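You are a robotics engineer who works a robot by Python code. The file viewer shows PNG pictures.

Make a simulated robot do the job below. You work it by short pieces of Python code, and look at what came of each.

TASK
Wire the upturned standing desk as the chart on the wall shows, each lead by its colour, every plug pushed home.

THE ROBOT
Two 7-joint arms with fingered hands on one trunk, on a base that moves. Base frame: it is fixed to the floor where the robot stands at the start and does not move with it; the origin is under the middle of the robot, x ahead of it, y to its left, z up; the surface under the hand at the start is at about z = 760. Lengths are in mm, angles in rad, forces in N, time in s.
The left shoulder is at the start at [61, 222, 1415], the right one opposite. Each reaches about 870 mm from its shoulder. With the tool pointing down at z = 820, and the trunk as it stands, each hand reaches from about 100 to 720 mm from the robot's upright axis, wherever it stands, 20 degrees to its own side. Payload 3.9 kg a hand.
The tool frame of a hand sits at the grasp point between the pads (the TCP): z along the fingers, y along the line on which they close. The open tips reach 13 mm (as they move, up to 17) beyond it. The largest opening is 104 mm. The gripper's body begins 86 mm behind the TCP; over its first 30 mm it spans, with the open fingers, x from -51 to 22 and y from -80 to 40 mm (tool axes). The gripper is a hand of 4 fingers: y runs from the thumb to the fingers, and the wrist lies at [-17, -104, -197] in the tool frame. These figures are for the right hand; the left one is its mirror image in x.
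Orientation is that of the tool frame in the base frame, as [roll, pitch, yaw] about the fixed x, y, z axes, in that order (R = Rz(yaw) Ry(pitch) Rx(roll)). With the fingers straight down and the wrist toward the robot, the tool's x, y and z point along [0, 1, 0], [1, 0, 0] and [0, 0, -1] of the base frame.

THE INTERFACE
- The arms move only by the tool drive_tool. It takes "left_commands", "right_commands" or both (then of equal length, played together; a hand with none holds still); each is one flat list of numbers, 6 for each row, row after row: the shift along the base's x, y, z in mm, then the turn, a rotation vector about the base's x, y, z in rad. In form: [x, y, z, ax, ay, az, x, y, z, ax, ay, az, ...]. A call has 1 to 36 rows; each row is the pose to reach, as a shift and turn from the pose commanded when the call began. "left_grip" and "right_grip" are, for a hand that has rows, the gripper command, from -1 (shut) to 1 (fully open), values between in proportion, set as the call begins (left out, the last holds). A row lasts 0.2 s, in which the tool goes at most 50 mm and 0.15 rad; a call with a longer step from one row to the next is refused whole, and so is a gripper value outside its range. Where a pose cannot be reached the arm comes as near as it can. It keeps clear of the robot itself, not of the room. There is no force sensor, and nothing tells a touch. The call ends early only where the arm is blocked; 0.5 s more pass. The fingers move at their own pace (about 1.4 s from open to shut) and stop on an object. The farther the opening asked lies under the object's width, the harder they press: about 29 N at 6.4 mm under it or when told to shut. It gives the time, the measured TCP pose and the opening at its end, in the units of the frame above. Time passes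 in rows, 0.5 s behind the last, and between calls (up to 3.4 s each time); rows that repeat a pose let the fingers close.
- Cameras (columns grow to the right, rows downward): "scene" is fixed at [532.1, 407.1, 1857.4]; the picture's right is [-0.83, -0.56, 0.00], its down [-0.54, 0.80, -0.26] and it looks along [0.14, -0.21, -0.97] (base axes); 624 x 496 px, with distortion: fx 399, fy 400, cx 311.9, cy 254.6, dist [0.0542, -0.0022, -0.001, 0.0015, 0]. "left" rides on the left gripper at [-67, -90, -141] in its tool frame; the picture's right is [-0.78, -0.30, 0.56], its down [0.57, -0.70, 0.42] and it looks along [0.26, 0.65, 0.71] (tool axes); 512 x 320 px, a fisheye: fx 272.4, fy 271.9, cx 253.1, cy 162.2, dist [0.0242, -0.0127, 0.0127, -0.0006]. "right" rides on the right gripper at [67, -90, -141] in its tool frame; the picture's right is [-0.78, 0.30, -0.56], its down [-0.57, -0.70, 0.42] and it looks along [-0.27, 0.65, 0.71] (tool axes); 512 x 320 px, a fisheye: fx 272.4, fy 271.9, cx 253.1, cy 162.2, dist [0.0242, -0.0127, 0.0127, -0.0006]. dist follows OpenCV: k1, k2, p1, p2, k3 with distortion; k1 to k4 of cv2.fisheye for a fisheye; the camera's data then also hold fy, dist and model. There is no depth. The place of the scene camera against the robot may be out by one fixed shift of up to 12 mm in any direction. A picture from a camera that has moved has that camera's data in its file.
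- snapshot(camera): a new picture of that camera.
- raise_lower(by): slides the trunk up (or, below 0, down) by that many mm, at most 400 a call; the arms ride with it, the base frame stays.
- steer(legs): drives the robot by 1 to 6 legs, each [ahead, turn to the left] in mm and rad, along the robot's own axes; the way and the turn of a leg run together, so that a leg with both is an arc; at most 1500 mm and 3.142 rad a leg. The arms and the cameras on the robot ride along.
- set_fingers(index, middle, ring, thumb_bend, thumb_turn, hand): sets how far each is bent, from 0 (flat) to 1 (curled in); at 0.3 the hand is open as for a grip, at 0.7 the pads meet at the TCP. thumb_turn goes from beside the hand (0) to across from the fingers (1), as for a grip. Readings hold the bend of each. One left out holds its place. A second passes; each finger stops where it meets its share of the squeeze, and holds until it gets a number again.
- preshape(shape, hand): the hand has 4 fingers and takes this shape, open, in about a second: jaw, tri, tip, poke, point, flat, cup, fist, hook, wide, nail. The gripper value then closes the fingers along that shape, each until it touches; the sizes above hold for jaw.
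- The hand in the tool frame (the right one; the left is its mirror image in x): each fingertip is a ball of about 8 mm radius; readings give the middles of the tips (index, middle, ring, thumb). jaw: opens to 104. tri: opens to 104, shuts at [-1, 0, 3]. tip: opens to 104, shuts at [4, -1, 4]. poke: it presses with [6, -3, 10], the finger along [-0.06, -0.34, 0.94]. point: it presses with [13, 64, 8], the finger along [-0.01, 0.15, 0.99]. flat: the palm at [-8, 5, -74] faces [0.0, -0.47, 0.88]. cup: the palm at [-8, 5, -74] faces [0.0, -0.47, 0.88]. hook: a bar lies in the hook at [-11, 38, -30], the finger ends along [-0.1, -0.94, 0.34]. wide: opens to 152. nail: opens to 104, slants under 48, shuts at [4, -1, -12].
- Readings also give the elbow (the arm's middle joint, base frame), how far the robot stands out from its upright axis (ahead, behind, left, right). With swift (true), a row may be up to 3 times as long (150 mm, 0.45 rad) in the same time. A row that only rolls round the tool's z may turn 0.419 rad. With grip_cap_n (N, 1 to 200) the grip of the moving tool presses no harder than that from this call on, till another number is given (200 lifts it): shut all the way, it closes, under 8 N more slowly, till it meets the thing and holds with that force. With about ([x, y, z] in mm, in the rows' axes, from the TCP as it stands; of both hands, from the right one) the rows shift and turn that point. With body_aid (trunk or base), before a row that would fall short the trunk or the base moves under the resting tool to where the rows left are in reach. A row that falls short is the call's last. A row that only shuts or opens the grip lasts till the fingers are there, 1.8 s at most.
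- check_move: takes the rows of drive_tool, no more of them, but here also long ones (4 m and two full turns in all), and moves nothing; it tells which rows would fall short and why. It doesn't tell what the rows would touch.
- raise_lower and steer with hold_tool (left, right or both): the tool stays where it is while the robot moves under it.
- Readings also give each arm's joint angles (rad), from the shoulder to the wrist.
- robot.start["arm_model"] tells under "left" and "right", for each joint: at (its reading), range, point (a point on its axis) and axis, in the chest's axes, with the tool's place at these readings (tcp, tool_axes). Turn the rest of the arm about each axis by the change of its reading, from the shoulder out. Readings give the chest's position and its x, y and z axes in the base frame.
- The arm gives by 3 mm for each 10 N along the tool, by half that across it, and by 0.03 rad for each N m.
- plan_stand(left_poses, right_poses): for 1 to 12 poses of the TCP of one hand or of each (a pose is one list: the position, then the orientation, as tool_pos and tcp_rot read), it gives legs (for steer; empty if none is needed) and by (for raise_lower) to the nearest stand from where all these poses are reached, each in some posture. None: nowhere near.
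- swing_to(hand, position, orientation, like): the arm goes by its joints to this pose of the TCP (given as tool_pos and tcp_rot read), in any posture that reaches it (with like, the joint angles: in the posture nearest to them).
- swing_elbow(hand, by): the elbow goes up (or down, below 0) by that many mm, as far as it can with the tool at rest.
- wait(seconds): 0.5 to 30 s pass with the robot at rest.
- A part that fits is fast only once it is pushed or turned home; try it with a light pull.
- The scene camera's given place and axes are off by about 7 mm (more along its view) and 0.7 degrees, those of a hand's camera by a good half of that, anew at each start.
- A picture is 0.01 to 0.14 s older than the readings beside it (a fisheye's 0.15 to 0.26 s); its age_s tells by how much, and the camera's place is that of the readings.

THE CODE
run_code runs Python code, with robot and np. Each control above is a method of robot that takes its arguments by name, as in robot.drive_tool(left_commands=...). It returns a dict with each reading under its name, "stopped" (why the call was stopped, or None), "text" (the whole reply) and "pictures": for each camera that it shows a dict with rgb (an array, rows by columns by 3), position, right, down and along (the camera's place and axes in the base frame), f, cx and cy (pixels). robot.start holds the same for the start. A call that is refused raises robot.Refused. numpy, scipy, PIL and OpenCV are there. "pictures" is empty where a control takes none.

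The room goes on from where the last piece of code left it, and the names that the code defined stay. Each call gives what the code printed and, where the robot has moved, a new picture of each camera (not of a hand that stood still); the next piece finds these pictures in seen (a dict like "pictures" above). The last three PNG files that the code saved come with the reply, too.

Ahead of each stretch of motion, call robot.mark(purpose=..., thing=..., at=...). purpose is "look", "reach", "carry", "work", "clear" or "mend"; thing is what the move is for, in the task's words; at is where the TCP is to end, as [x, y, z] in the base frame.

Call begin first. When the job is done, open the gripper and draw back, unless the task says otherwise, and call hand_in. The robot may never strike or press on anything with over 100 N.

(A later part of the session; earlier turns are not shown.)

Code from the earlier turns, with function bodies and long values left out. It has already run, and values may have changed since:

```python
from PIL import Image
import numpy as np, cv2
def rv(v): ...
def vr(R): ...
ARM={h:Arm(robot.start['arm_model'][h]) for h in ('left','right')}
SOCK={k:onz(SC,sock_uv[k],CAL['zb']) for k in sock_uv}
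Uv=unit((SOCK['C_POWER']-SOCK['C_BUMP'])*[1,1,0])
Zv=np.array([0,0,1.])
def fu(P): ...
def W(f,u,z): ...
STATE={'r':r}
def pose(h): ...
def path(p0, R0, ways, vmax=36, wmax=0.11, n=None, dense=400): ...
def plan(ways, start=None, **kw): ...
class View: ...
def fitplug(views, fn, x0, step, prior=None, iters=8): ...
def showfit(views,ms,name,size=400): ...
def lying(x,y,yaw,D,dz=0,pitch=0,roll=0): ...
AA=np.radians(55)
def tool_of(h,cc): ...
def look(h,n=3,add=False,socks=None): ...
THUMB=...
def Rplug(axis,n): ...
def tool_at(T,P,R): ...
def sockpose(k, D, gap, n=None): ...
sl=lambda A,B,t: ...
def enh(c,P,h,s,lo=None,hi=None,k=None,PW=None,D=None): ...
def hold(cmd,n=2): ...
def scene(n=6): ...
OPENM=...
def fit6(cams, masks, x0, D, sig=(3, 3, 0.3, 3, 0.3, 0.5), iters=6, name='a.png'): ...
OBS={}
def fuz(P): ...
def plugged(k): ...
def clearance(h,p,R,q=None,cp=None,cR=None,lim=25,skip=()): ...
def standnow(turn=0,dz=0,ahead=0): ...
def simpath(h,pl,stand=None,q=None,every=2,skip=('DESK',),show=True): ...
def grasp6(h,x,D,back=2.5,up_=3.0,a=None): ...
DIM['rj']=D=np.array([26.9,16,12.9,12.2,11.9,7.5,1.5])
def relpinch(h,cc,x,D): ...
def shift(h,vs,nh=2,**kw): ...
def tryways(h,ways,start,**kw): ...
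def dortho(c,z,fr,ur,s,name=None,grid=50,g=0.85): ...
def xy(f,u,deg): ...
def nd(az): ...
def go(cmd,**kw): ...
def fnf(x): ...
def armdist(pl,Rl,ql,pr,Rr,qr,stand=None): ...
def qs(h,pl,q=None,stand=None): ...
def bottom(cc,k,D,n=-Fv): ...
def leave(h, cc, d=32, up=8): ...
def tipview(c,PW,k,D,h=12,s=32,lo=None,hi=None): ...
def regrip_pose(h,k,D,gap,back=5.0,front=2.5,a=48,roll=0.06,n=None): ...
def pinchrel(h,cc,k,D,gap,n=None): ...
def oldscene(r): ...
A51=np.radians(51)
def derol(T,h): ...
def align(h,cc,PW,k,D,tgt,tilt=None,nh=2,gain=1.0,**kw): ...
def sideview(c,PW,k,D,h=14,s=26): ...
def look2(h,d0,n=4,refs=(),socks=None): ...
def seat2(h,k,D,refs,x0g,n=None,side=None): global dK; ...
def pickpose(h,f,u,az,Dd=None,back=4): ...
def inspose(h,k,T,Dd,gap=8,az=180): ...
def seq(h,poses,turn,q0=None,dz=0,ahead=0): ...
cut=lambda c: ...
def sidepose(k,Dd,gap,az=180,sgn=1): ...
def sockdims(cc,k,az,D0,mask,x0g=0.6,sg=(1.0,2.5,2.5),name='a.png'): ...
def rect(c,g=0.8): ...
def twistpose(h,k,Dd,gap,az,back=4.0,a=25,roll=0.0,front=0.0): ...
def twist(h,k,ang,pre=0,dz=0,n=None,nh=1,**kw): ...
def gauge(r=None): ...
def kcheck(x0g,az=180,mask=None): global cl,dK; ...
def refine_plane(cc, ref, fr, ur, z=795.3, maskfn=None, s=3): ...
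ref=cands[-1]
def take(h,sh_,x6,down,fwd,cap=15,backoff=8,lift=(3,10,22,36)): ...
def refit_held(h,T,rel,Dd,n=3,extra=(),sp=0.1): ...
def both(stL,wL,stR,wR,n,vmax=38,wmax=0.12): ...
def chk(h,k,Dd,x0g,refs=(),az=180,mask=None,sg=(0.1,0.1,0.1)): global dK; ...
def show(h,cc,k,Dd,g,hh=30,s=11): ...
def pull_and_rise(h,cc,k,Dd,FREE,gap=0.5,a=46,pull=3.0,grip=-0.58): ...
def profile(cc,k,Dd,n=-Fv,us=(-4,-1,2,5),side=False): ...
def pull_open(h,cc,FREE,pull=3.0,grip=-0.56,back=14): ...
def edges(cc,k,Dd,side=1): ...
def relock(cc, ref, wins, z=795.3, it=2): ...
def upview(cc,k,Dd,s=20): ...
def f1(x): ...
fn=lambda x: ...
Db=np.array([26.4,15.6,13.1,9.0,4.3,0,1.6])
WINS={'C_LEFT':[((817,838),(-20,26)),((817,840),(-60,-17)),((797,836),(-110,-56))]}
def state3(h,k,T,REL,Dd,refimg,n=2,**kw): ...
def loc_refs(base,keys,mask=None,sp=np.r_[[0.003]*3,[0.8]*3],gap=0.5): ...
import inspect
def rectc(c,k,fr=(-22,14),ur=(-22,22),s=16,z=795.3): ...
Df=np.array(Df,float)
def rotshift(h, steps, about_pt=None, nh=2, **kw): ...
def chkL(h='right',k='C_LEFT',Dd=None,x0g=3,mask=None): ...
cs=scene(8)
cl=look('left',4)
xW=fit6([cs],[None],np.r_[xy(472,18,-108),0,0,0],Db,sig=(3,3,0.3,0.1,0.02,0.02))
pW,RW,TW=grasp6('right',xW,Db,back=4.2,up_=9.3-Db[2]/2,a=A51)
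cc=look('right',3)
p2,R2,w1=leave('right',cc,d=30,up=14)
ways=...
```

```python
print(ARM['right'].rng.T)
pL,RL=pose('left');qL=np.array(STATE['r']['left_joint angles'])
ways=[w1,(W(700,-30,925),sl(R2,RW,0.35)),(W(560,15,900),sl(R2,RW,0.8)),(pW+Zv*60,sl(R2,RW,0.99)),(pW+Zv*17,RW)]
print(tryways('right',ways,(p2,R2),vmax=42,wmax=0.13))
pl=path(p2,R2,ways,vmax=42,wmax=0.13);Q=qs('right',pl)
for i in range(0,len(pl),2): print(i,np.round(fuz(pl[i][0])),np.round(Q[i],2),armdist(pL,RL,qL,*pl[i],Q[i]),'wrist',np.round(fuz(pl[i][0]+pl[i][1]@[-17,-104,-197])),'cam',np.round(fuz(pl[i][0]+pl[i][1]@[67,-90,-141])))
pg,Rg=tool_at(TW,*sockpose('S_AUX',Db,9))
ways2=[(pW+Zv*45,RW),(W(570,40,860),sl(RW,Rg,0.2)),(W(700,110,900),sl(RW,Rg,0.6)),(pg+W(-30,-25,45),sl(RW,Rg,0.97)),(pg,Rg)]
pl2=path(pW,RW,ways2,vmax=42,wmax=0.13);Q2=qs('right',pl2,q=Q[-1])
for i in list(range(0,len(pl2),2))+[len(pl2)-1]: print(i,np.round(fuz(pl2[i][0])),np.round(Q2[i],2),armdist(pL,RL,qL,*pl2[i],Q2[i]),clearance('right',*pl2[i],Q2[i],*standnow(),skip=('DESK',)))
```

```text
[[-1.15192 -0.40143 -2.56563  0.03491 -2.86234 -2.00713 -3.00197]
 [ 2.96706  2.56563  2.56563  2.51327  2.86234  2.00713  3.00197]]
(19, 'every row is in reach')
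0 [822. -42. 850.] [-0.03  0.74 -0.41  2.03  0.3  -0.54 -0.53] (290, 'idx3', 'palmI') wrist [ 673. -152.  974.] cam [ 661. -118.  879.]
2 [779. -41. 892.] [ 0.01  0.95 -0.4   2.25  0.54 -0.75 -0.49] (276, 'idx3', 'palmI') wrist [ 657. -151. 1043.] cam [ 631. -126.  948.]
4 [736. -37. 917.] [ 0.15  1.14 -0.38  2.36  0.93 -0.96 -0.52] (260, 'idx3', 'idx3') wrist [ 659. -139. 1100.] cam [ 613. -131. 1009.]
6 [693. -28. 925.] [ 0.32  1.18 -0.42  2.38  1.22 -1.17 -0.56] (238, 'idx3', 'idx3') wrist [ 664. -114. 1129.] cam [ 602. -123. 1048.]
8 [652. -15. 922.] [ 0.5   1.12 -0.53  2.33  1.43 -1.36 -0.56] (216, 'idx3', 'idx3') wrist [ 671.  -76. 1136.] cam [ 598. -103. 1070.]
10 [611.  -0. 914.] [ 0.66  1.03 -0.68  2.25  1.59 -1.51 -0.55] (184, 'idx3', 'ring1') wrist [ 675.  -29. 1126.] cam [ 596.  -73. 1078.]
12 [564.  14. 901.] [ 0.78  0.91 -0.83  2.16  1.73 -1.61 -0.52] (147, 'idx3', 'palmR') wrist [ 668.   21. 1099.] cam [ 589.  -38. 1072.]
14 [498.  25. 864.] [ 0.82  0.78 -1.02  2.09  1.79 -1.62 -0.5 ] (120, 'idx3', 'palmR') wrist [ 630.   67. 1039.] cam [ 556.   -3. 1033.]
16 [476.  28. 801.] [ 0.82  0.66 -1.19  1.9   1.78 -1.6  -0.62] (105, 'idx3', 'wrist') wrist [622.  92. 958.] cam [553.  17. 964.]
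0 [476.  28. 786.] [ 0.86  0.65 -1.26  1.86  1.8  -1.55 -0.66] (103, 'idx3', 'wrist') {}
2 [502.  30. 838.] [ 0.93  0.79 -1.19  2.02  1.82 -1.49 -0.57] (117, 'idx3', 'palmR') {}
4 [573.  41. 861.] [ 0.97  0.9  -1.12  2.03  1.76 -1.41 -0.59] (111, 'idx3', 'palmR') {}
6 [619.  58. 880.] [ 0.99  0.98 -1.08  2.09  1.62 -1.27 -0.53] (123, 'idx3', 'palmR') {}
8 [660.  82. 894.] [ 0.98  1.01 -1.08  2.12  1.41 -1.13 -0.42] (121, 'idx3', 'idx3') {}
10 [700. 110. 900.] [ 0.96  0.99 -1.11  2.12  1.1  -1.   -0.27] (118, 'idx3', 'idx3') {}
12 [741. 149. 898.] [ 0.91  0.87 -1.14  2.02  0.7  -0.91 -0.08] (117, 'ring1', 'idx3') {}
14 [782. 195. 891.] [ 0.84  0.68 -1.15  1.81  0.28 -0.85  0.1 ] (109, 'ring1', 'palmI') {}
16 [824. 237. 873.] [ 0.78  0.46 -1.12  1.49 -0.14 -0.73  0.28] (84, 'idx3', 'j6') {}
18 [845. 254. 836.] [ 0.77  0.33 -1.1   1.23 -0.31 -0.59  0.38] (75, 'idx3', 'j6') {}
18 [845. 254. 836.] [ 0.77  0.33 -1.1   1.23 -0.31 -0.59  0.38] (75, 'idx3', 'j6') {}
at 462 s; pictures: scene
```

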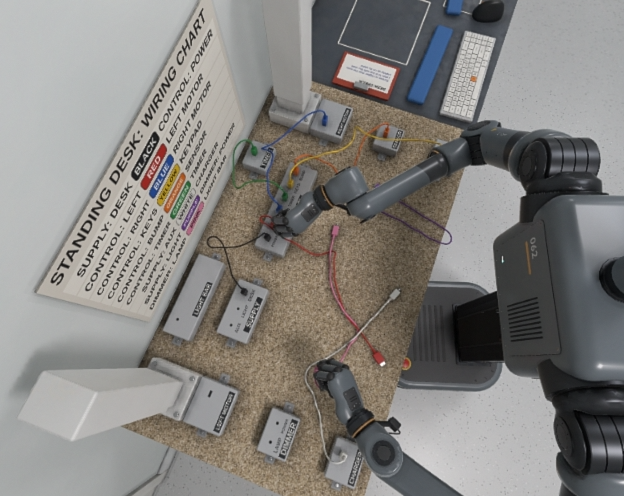

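```python
cc=look('right',6);cc=relock(cc,ref,WINS['C_LEFT'])
for k_,az_ in (('C_POWER',180),('C_POWER',90)):
    x=sockdims(cc,k_,az_,Db,OPENM['right'],x0g=0.6,sg=(0.1,0.1,0.1),name='a.png' if az_==90 else None)
Image.fromarray(np.hstack([upview(cc,'C_POWER',Db),upview(cc,'S_DESK',Db)])).save('b.png')
x=sockdims(cc,'S_DESK',180,Db,OPENM['right'],x0g=0.6,sg=(0.1,0.1,0.1),name='c.png')
```

```text
right matches 83 med 0.1 d [-0.0016  0.0004  0.0011 -0.936   1.3751 -0.4881]
  win -0.08 -0.88 0.51
  win -0.18 -0.18 0.87
  win -0.12 -0.28 0.89
gap 1.1 rest [0.034 0.047 0.009 0.029 0.113] dims [26.3 15.6 13.1] sd [0.13 0.16 0.13 0.01 0.01 0.03 0.09 0.09 0.09] rms 4.4
gap 1.19 rest [ 0.071 -0.065  0.029 -0.007  0.193] dims [26.4 15.6 13.2] sd [0.14 0.16 0.13 0.01 0.01 0.04 0.09 0.09 0.09] rms 4.8
gap 0.57 rest [ 0.416 -0.202 -0.001 -0.006  0.045] dims [26.4 15.6 13.1] sd [0.11 0.12 0.16 0.01 0.01 0.03 0.09 0.1  0.09] rms 5.4
at 462 s; pictures: a.png, b.png, c.png
```

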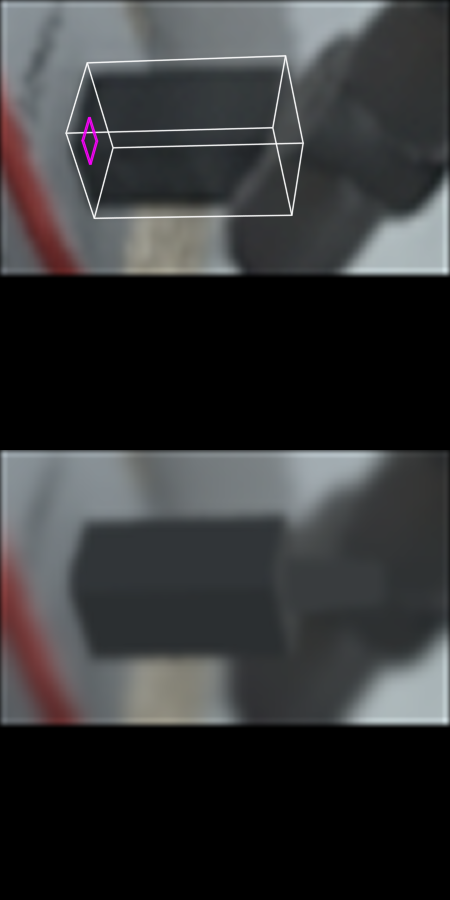

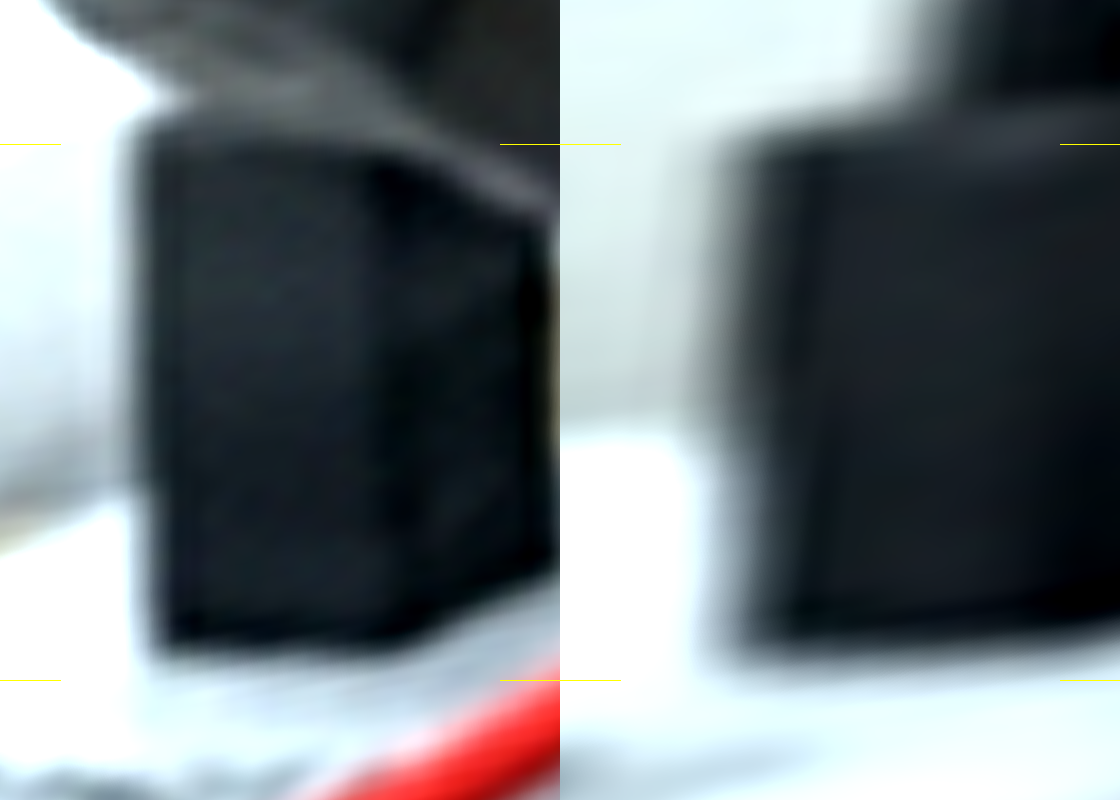

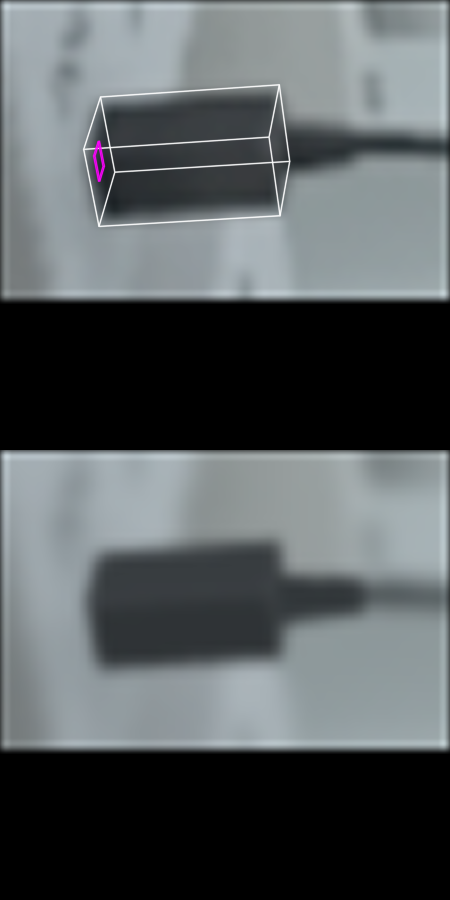

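```python
robot.mark(purpose='clear',thing='red plug in CONTROL LEFT',at=[float(v) for v in w1[0]])
v=w1[0]-p2
r=shift('right',[v*0.35,v*0.8,v],nh=1)
cc=look('right',8);cc=relock(cc,ref,WINS['C_LEFT'])
for k_,az_,D_ in (('C_POWER',180,Db),('C_POWER',90,Db),('C_LEFT',180,Df),('C_RIGHT',180,Df),('S_DESK',180,Db)):
    print(k_,az_,end=' ');x=sockdims(cc,k_,az_,D_,OPENM['right'],x0g=0.6,sg=(0.1,0.1,0.1),name='a.png' if az_==90 else None)
Image.fromarray(np.hstack([upview(cc,'C_POWER',Db),upview(cc,'C_LEFT',Df)])).save('b.png')
```

```text
t 463.2 stopped None chest [189.1, 21.9, 1176.0] base [189.2, 24.1, 0.569]
right [797.4, 144.8, 869.6] [809.4 -42. ] [2.865, 0.802, 3.034] open 24.0 q [-0.054, 0.759, -0.387, 2.115, 0.302, -0.586, -0.506] elbow [481.1, -285.0, 955.8] tips [8.0, 19.4, 4.3] [-0.1, -20.8, 2.4]
right matches 123 med 0.1 d [-0.0006  0.0011 -0.0013 -0.6942 -0.0539  0.1965]
  win 0.18 0.75 0.6
  win -0.18 -0.15 0.89
  win -0.15 -0.22 0.9
C_POWER 180 gap 1.21 rest [-0.001 -0.015  0.029  0.022  0.137] dims [26.3 15.6 13.1] sd [0.14 0.16 0.11 0.01 0.01 0.03 0.09 0.09 0.09] rms 5.2
C_POWER 90 gap 1.51 rest [ 0.086 -0.078  0.022 -0.035  0.109] dims [26.4 15.6 13.2] sd [0.17 0.16 0.12 0.01 0.01 0.04 0.09 0.09 0.09] rms 6.4
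C_LEFT 180 gap 0.56 rest [ 0.231 -0.159  0.047 -0.018 -0.018] dims [26.7 19.3 12.8] sd [0.12 0.16 0.09 0.01 0.01 0.02 0.08 0.07 0.09] rms 5.7
C_RIGHT 180 gap 0.44 rest [ 0.39  -0.061  0.074 -0.019 -0.008] dims [26.6 19.2 12.7] sd [0.13 0.17 0.07 0.01 0.   0.01 0.08 0.07 0.09] rms 6.5
S_DESK 180 gap 0.29 rest [ 0.406 -0.296  0.007 -0.017  0.053] dims [26.3 15.6 13.1] sd [0.14 0.14 0.16 0.01 0.01 0.03 0.09 0.1  0.09] rms 5.5
at 463 s; pictures: scene, right, a.png, b.png
```

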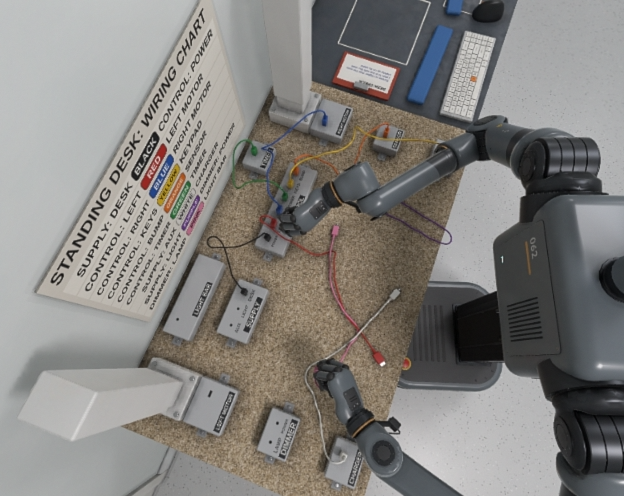

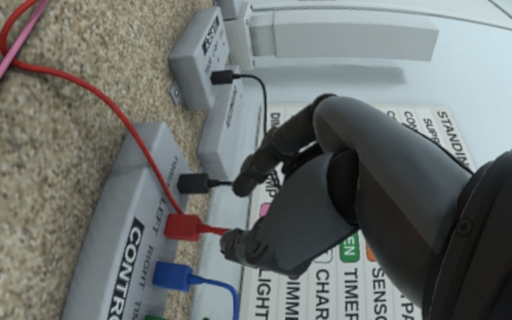

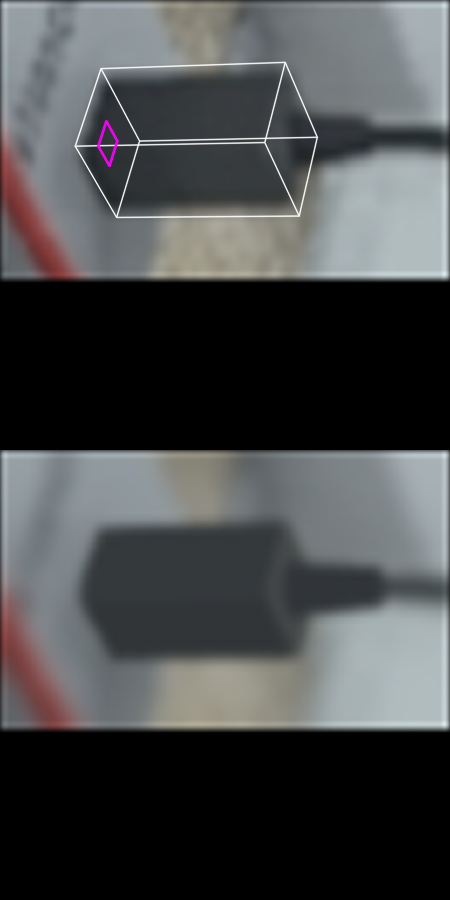

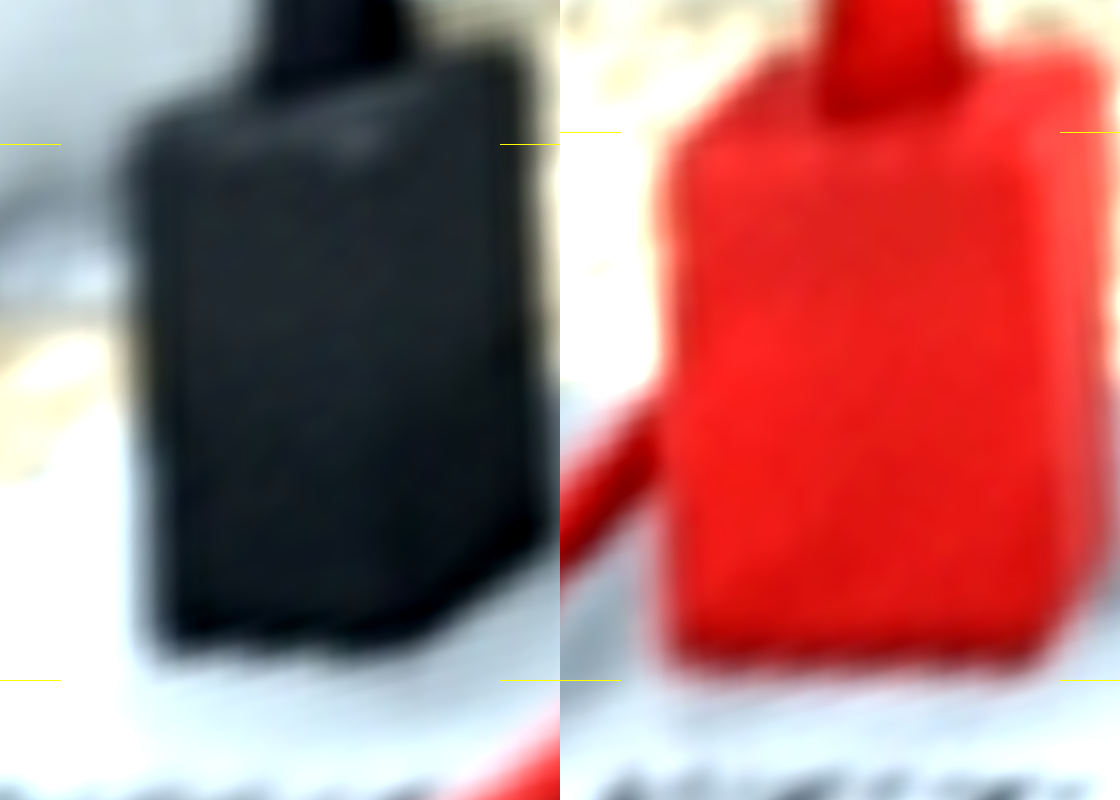

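```python
def sockmulti(cams,masks,k,az,D0,x0g=0.6,sxy=1.0,name='a.png',sl_=0.06):
    R0=Rplug(-Zv,nd(az))
    def f1(x):
        Dd=D0.copy();Dd[3]=0.2
        return (SOCK[k]+W(x[1],x[2],Dd[0]/2+x[0])+(rv([0,x[3],x[4]]@R0.T)-np.eye(3))@(Zv*Dd[0]/2),R0@rv([x[5],x[3],x[4]]),Dd)
    x0=np.r_[x0g,np.zeros(5)];v=[View(c,*f1(x0),mask=m,ss=4,pad=9) for c,m in zip(cams,masks)]
    x,sd=fitplug(v,lambda x:[f1(x)]*len(v),x0,[.3,.3,.3,.02,.02,.03],prior=lambda x:x/np.r_[5,sxy,sxy,sl_,sl_,.3],iters=8)
    ax=-f1(x)[1][:,0]
    print(k,'gap',round(x[0],2),'xy',np.round(x[1:3],2),'lean F,U',np.round(fuz(ax)[:2],3),'twist',round(x[5],2),'sd',np.round(sd,2),'rms',[round(float(q.rms),1) for q in v])
    if name: showfit(v,[f1(x)]*len(v),name,400)
    return x
cl=look('left',8)
for k_,az_,D_ in (('C_POWER',180,Db),('C_POWER',90,Db),('C_RIGHT',180,Df)):
    x=sockmulti([cc,ref],[OPENM['right'],None],k_,az_,D_,name='a.png' if az_==90 else None)
Image.fromarray(ref['rgb']).resize((1024,640),Image.BICUBIC).save('b.png')
Image.fromarray(np.hstack([upview(ref,'C_POWER',Db),upview(ref,'C_RIGHT',Df)])).save('c.png')
```

```text
left matches 160 med 0.12 d [-0.0007  0.0015 -0.0015  1.2411  1.2573 -0.245 ]
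C_POWER gap 1.29 xy [0.64 0.47] lean F,U [-0.104 -0.025] twist 0.14 sd [0.17 0.29 0.2  0.01 0.01 0.02] rms [5.3, 14.4]
C_POWER gap 2.65 xy [-0.48 -0.15] lean F,U [-0.193 -0.074] twist 0.23 sd [0.2  0.29 0.23 0.01 0.01 0.03] rms [6.7, 13.8]
C_RIGHT gap 0.59 xy [1.76 0.14] lean F,U [-0.188 -0.04 ] twist -0.05 sd [0.14 0.25 0.08 0.01 0.   0.01] rms [6.5, 16.6]
at 463 s; pictures: a.png, b.png, c.png
```

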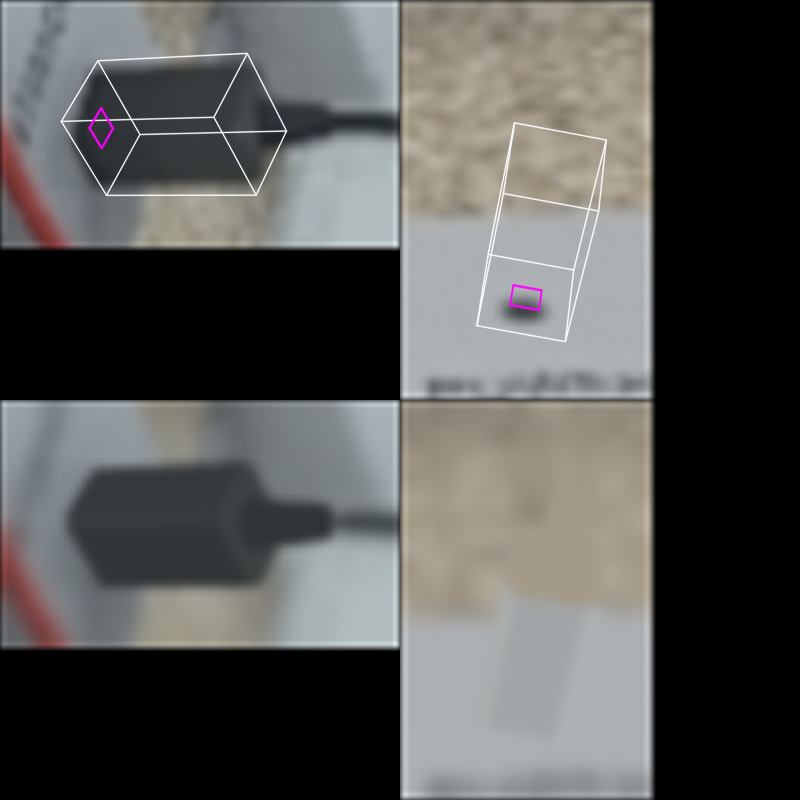

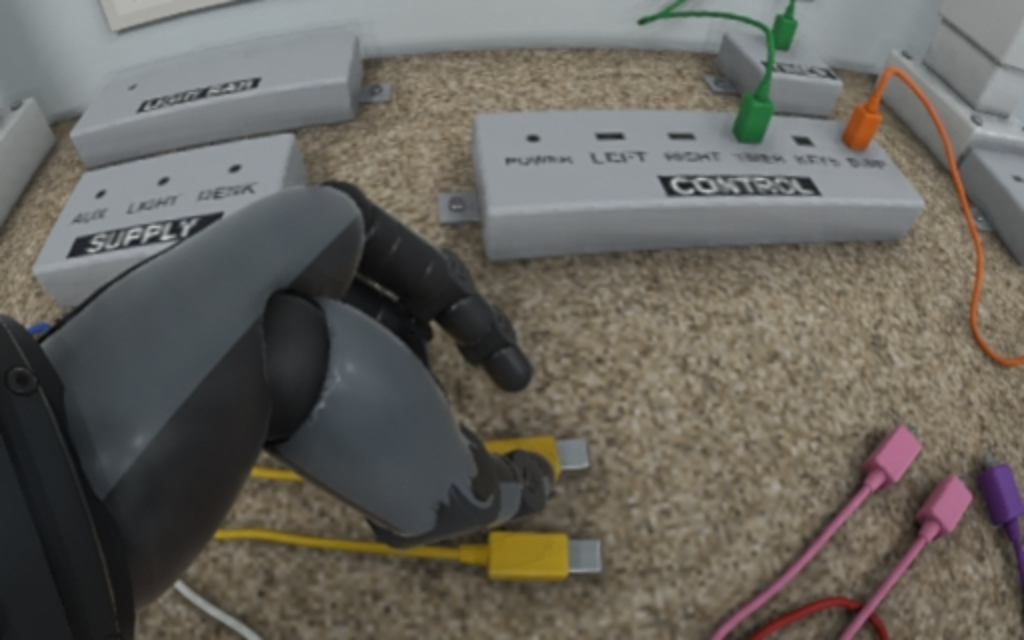

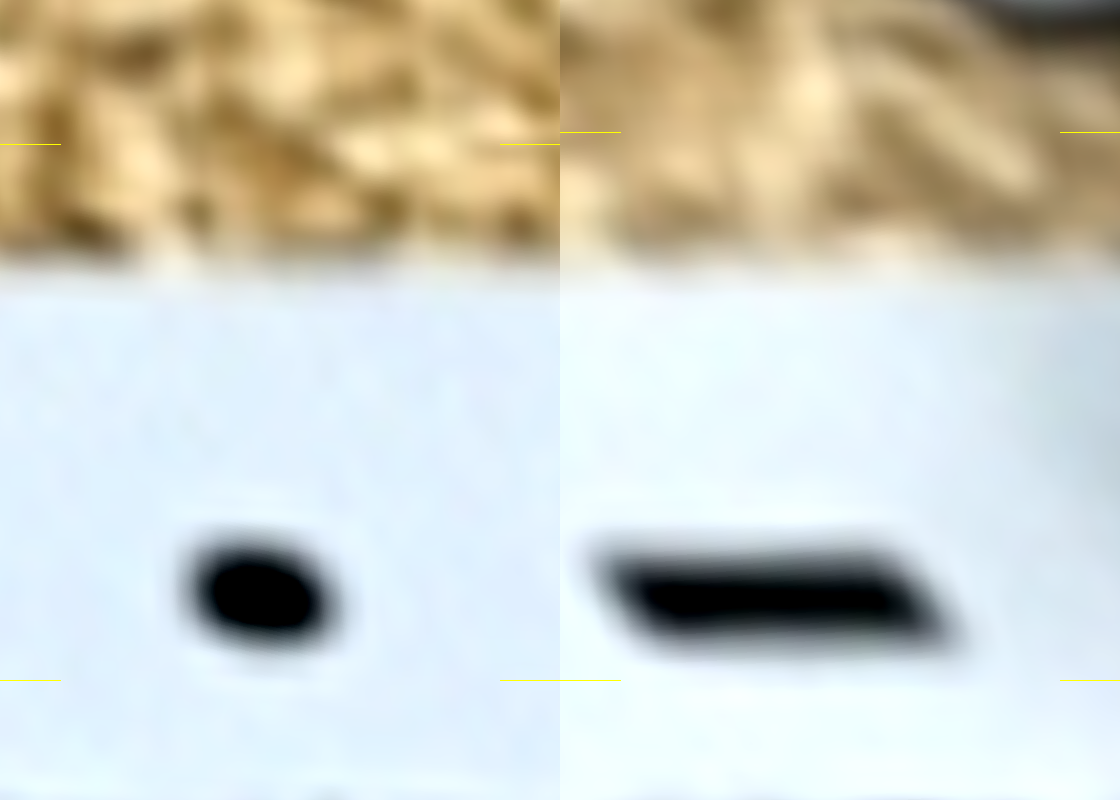

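```python
for k_,az_,D_ in (('C_POWER',180,Db),('C_POWER',90,Db),('C_LEFT',180,Df),('C_RIGHT',180,Df),('S_DESK',180,Db)):
    x=sockmulti([cc,cl],[OPENM['right'],THUMB['left']],k_,az_,D_,sxy=0.3,name='a.png' if (az_==180 and k_=='C_POWER') else None)
Image.fromarray(np.hstack([rectc(ref,'C_POWER',fr=(-14,14),ur=(-14,14)),rectc(ref,'C_LEFT',fr=(-14,14),ur=(-14,14)),rectc(ref,'C_RIGHT',fr=(-14,14),ur=(-14,14))])).save('b.png')
Image.fromarray(np.hstack([enh(cc,SOCK['C_POWER']+Zv*14,30,12),enh(cl,SOCK['C_POWER']+Zv*14,20,18)])).save('c.png')
```

```text
C_POWER gap 0.79 xy [0.23 0.02] lean F,U [0.013 0.051] twist 0.17 sd [0.09 0.16 0.12 0.01 0.01 0.03] rms [5.5, 11.5]
C_POWER gap 0.77 xy [ 0.24 -0.07] lean F,U [0.017 0.055] twist 0.13 sd [0.1  0.16 0.12 0.01 0.01 0.03] rms [6.5, 10.3]
C_LEFT gap 0.15 xy [0.92 0.11] lean F,U [-0.054 -0.021] twist -0.02 sd [0.09 0.16 0.09 0.01 0.   0.02] rms [5.8, 11.9]
C_RIGHT gap 0.05 xy [ 0.64 -0.06] lean F,U [-0.052 -0.014] twist -0.01 sd [0.08 0.17 0.08 0.01 0.   0.01] rms [6.9, 7.7]
S_DESK gap 0.2 xy [ 0.58 -0.23] lean F,U [-0.01  -0.013] twist 0.05 sd [0.08 0.12 0.14 0.01 0.01 0.02] rms [5.5, 6.4]
at 463 s; pictures: a.png, b.png, c.png
```

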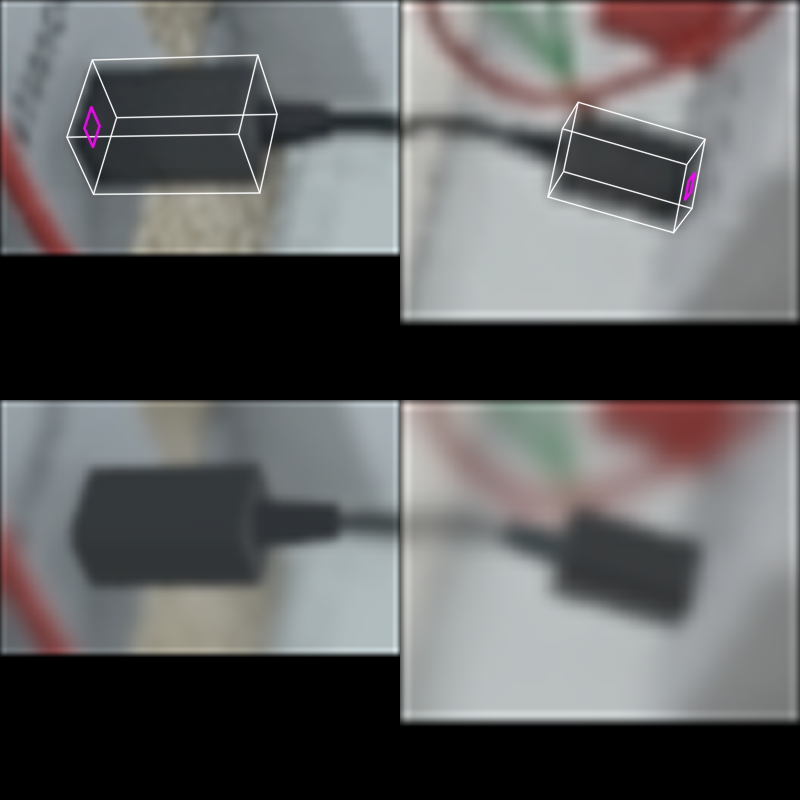

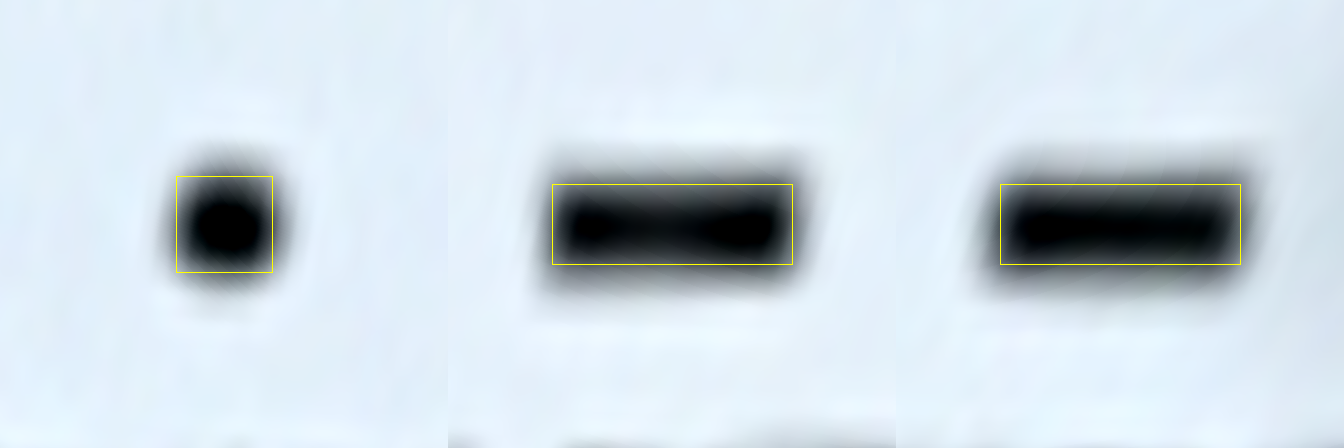

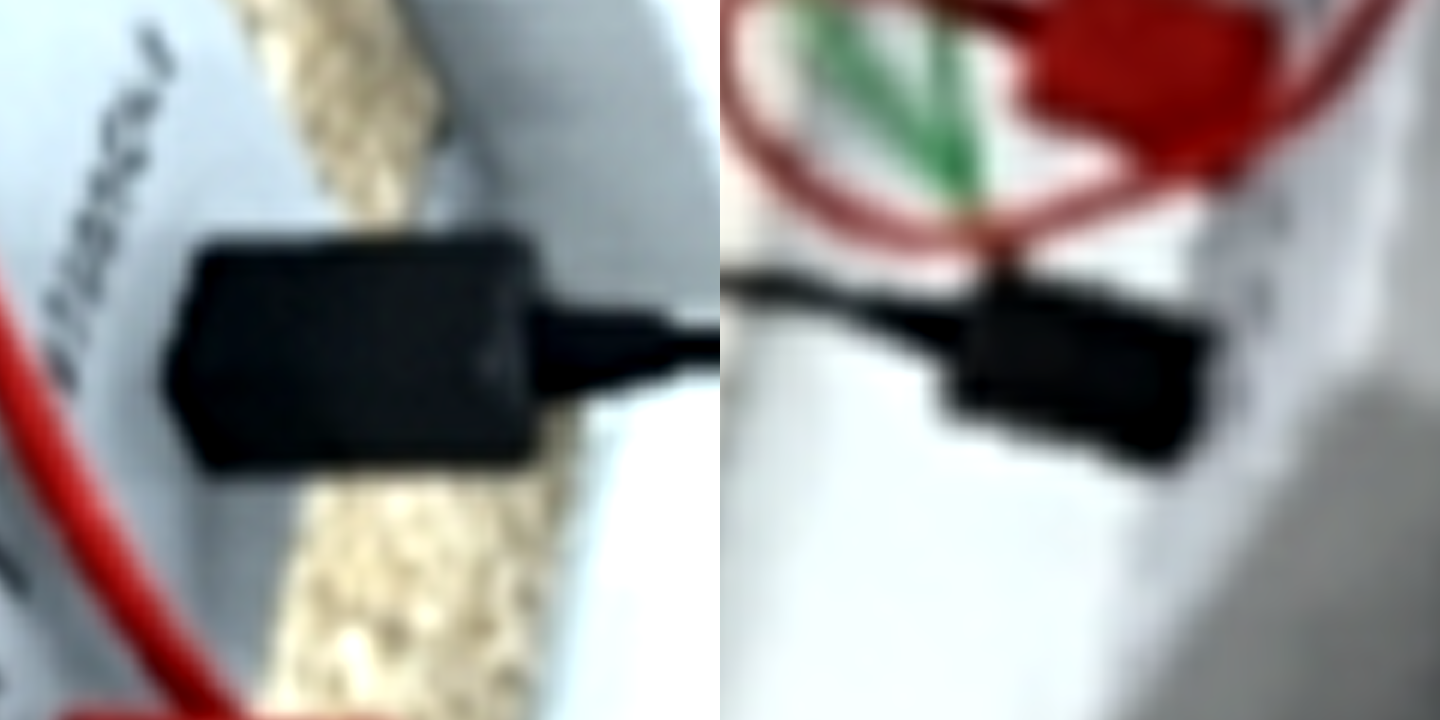

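```python
print(np.round(fuz(SOCK['C_POWER']),1))
nB=nd(171)
pr_,Rr_=regrip_pose('right','C_POWER',Db,0.8,back=7.3,front=1.0,a=46,roll=0.01,n=nB)
pr_=pr_+Uv*0.6
p2,R2=tool_of('right',cc)
print(np.round(fuz(pr_-p2),1),np.round(fuz(vr(Rr_@R2.T)),2))
ways=[(pr_-Rr_[:,2]*26+Zv*8,Rr_),(pr_-Rr_[:,2]*9+Zv*3,Rr_)]
print(tryways('right',ways,(p2,R2),vmax=20))
simpath('right',path(p2,R2,ways+[(pr_,Rr_)],vmax=20),every=1,skip=('DESK','P_C_POWER','Q_C_POWER'));
WINS['C_POWER']=[((817,838),(-20,30)),((817,840),(-60,-17)),((797,836),(-110,-56))]
# the red lead beside the plug, by triangulation
Image.fromarray(np.hstack([enh(cc,SOCK['C_LEFT']+Zv*14,60,6),enh(cl,SOCK['C_LEFT']+Zv*14,40,9)])).save('c.png')
```

```text
[847.7   3.7 795.3]
[ 36.3  45.5 -46.6] [ 0.01  0.04 -0.16]
(7, 'every row is in reach')
0 [812. -35. 868.] [-0.03  0.72 -0.4   2.09  0.26 -0.61 -0.49] e 0 elb [ 405. -376.  950.] {}
1 [816. -20. 865.] [-0.    0.65 -0.42  2.06  0.19 -0.65 -0.47] e 0 elb [ 408. -356.  938.] {'Q_C_LEFT': ('th1', 23)}
2 [821.  -6. 860.] [ 0.03  0.56 -0.44  2.01  0.11 -0.69 -0.44] e 0 elb [ 410. -333.  926.] {'Q_C_LEFT': ('th1', 20)}
3 [827.   5. 850.] [ 0.06  0.47 -0.45  1.95  0.01 -0.71 -0.4 ] e 0 elb [ 410. -308.  915.] {'P_C_LEFT': ('th1', 24), 'Q_C_LEFT': ('th1', 22)}
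4 [836.   5. 837.] [ 0.07  0.45 -0.45  1.89 -0.   -0.68 -0.39] e 0 elb [ 411. -302.  913.] {'P_C_LEFT': ('th1', 13), 'Q_C_LEFT': ('th1', 18)}
5 [843.   4. 827.] [ 0.08  0.45 -0.45  1.84 -0.   -0.65 -0.39] e 0 elb [ 414. -300.  913.] {'CONTROL': ('th1', 17), 'P_C_LEFT': ('th1', 7), 'Q_C_LEFT': ('th2', 14)}
6 [847.   4. 822.] [ 0.09  0.45 -0.45  1.82  0.   -0.63 -0.39] e 0 elb [ 416. -299.  913.] {'CONTROL': ('th1', 12), 'P_C_LEFT': ('th2', 5), 'Q_C_LEFT': ('th2', 11)}
at 463 s; pictures: scene, c.png
```

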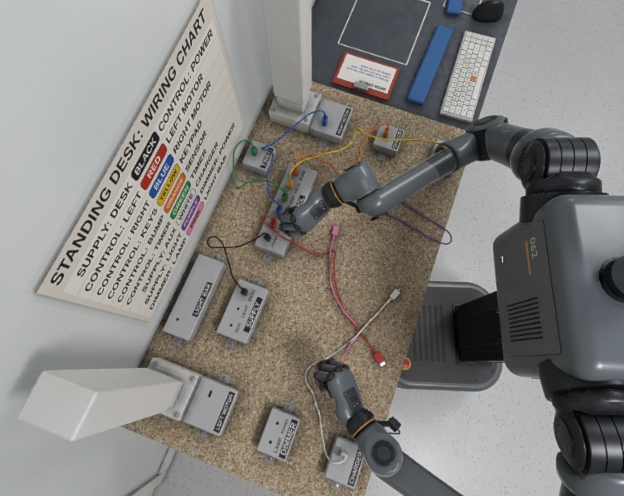

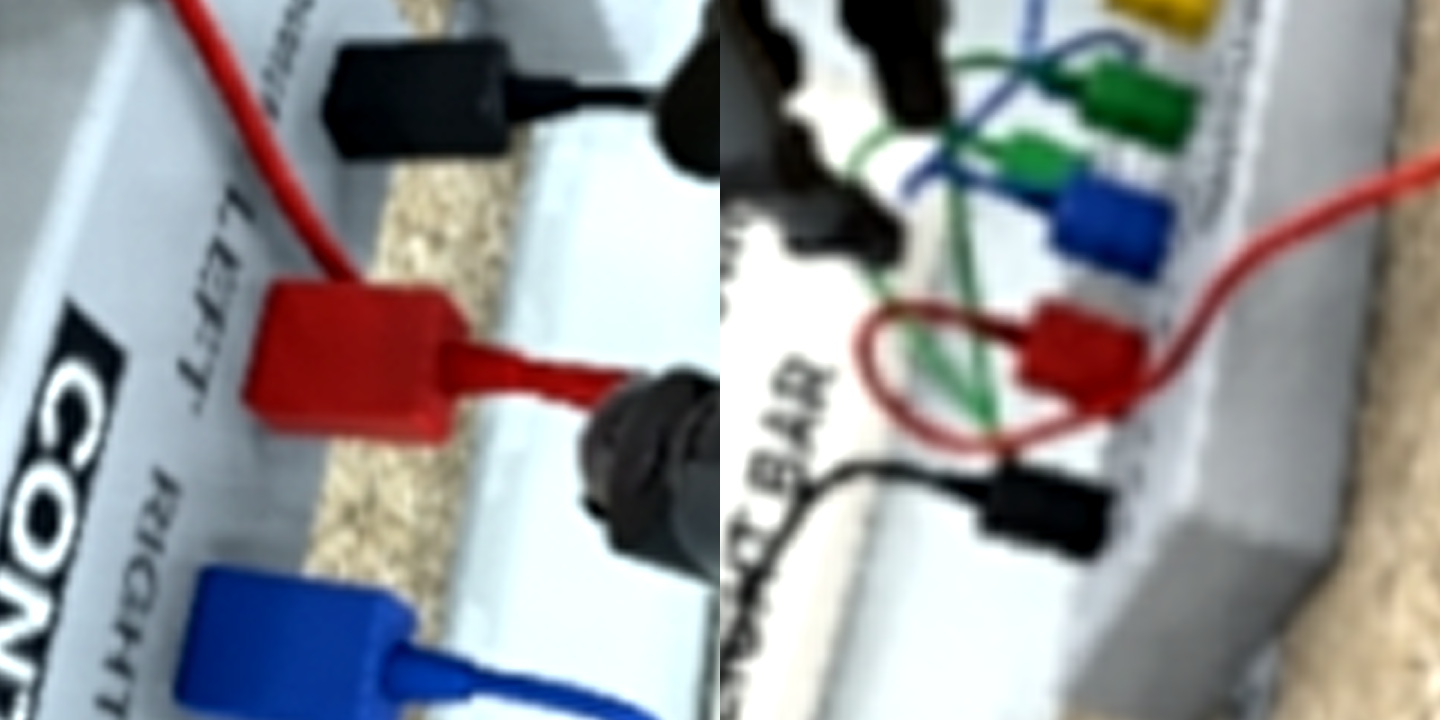

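```python
robot.mark(purpose='mend',thing='black plug in CONTROL POWER: seat it fully',at=[float(v) for v in pr_])
cmd=hold(plan({'right':ways},start={'right':(p2,R2)},vmax=20),1)
r=go(cmd,right_grip=-0.56)
cc=look('right',5);cc=relock(cc,ref,WINS['C_POWER'])
x=sockdims(cc,'C_POWER',180,Db,OPENM['right'],x0g=0.8,sg=(0.1,0.1,0.1));pinchrel('right',cc,'C_POWER',Db,0)
print(np.round(fuz(pr_-tool_of('right',cc)[0]),2))
Image.fromarray(enh(cc,SOCK['C_POWER']+Zv*18,40,11)).save('b.png')
```

```text
t 464.8 stopped None chest [188.9, 22.0, 1176.0] base [189.2, 24.1, 0.569]
right [814.9, 193.7, 831.1] [837.6   1.6] [2.87, 0.763, 2.879] open 22.6 q [0.068, 0.456, -0.442, 1.873, 0.01, -0.661, -0.396] elbow [470.3, -197.4, 911.9] tips [8.2, 18.7, 3.8] [-0.3, -19.9, 2.8]
right matches 86 med 0.1 d [-0.0009  0.0006 -0.0012  0.3734 -0.5556  0.4294]
  win 0.18 0.18 0.78
  win 0.05 -0.12 0.9
  win 0.18 -0.12 0.38
gap 0.84 rest [0.01  0.024 0.003 0.047 0.134] dims [26.3 15.5 13. ] sd [0.1  0.16 0.08 0.01 0.   0.02 0.08 0.07 0.09] rms 5.8
index [-5.3 19.4 31.2] thumb [-11.9 -19.6  30.4]
[ 7.5   0.65 -9.5 ]
at 465 s; pictures: scene, right, a.png, b.png
```

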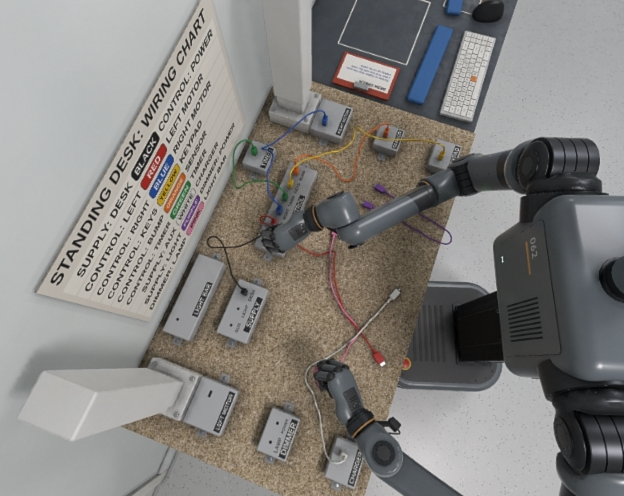

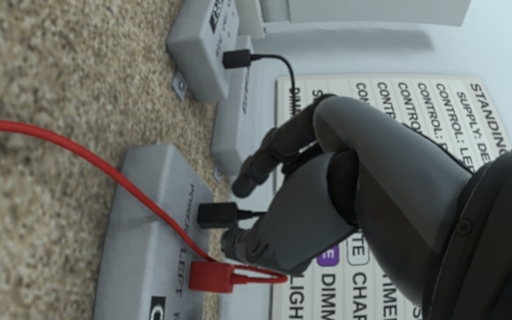

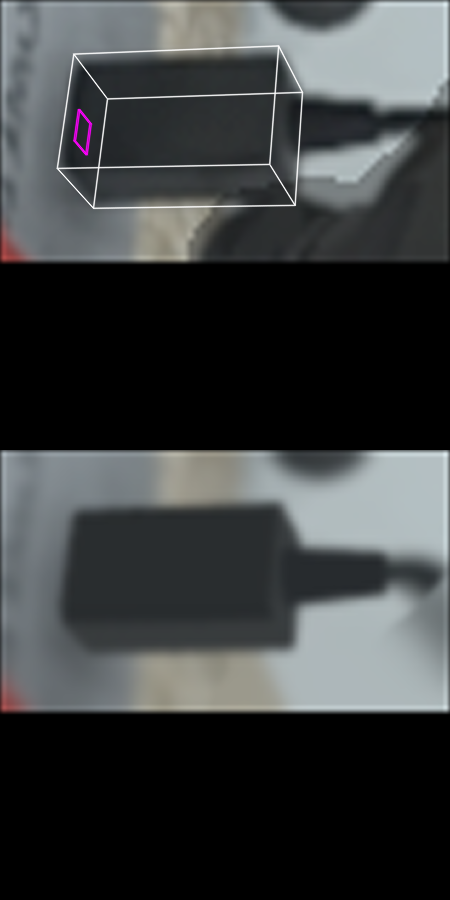

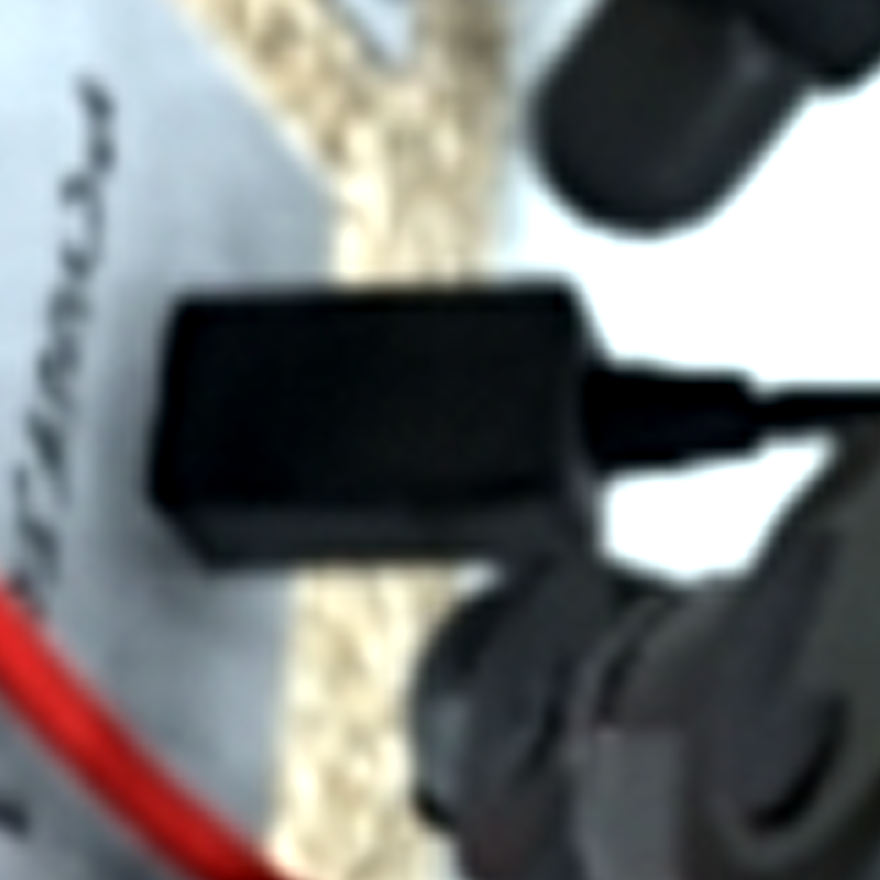

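```python
STATE['cmd']=(tool_of('right',cc)[0]-W(0.5,0.0,1.0),tool_of('right',cc)[1])
d=W(7.4,-0.1,-9.5)
r=shift('right',[d*0.55,d],nh=1)
r=shift('right',[Zv*0]*3+[W(-0.3,-1.2,-2.2),W(-0.6,-2.4,-4.5)],nh=2,right_grip=-1,grip_cap_n=16)
cc,x=chkL(k='C_POWER',Dd=Db,x0g=0.6)
```

```text
t 466.3 stopped None chest [188.9, 21.9, 1176.0] base [189.2, 24.1, 0.569]
right [823.1, 197.2, 823.4] [846.4   3.1] [2.87, 0.763, 2.879] open 22.6 q [0.082, 0.452, -0.443, 1.831, 0.016, -0.635, -0.4] elbow [470.9, -198.2, 913.1] tips [8.2, 18.7, 3.8] [-0.3, -19.9, 2.8]
t 468.5 stopped None chest [187.6, 20.9, 1175.8] base [189.2, 24.1, 0.569]
right [822.9, 197.6, 823.2] [846.3   3.5] [2.86, 0.765, 2.875] open 12.0 q [0.077, 0.45, -0.442, 1.826, 0.012, -0.618, -0.4] elbow [471.3, -197.1, 911.9] tips [8.4, 11.9, 5.0] [-1.7, -12.3, 2.3]
right matches 76 med 0.12 d [-0.0031  0.0015 -0.0032 -1.9661  0.0886  0.946 ]
  win 0.45 0.48 0.78
  win 0.18 0.05 0.88
  win 0.22 -0.18 0.35
gap 0.6 rest [ 0.104 -0.167 -0.026  0.055  0.126] dims [26.5 15.5 13.1] sd [0.09 0.17 0.08 0.01 0.01 0.02 0.08 0.07 0.09] rms 3.7
index [ 1.7 12.9 18.2] thumb [ -0.9 -13.   22.4]
lag [1.91 2.41 4.3 ] gauge [-4.  5.]
at 469 s; pictures: scene, right, a.png, b.png
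```

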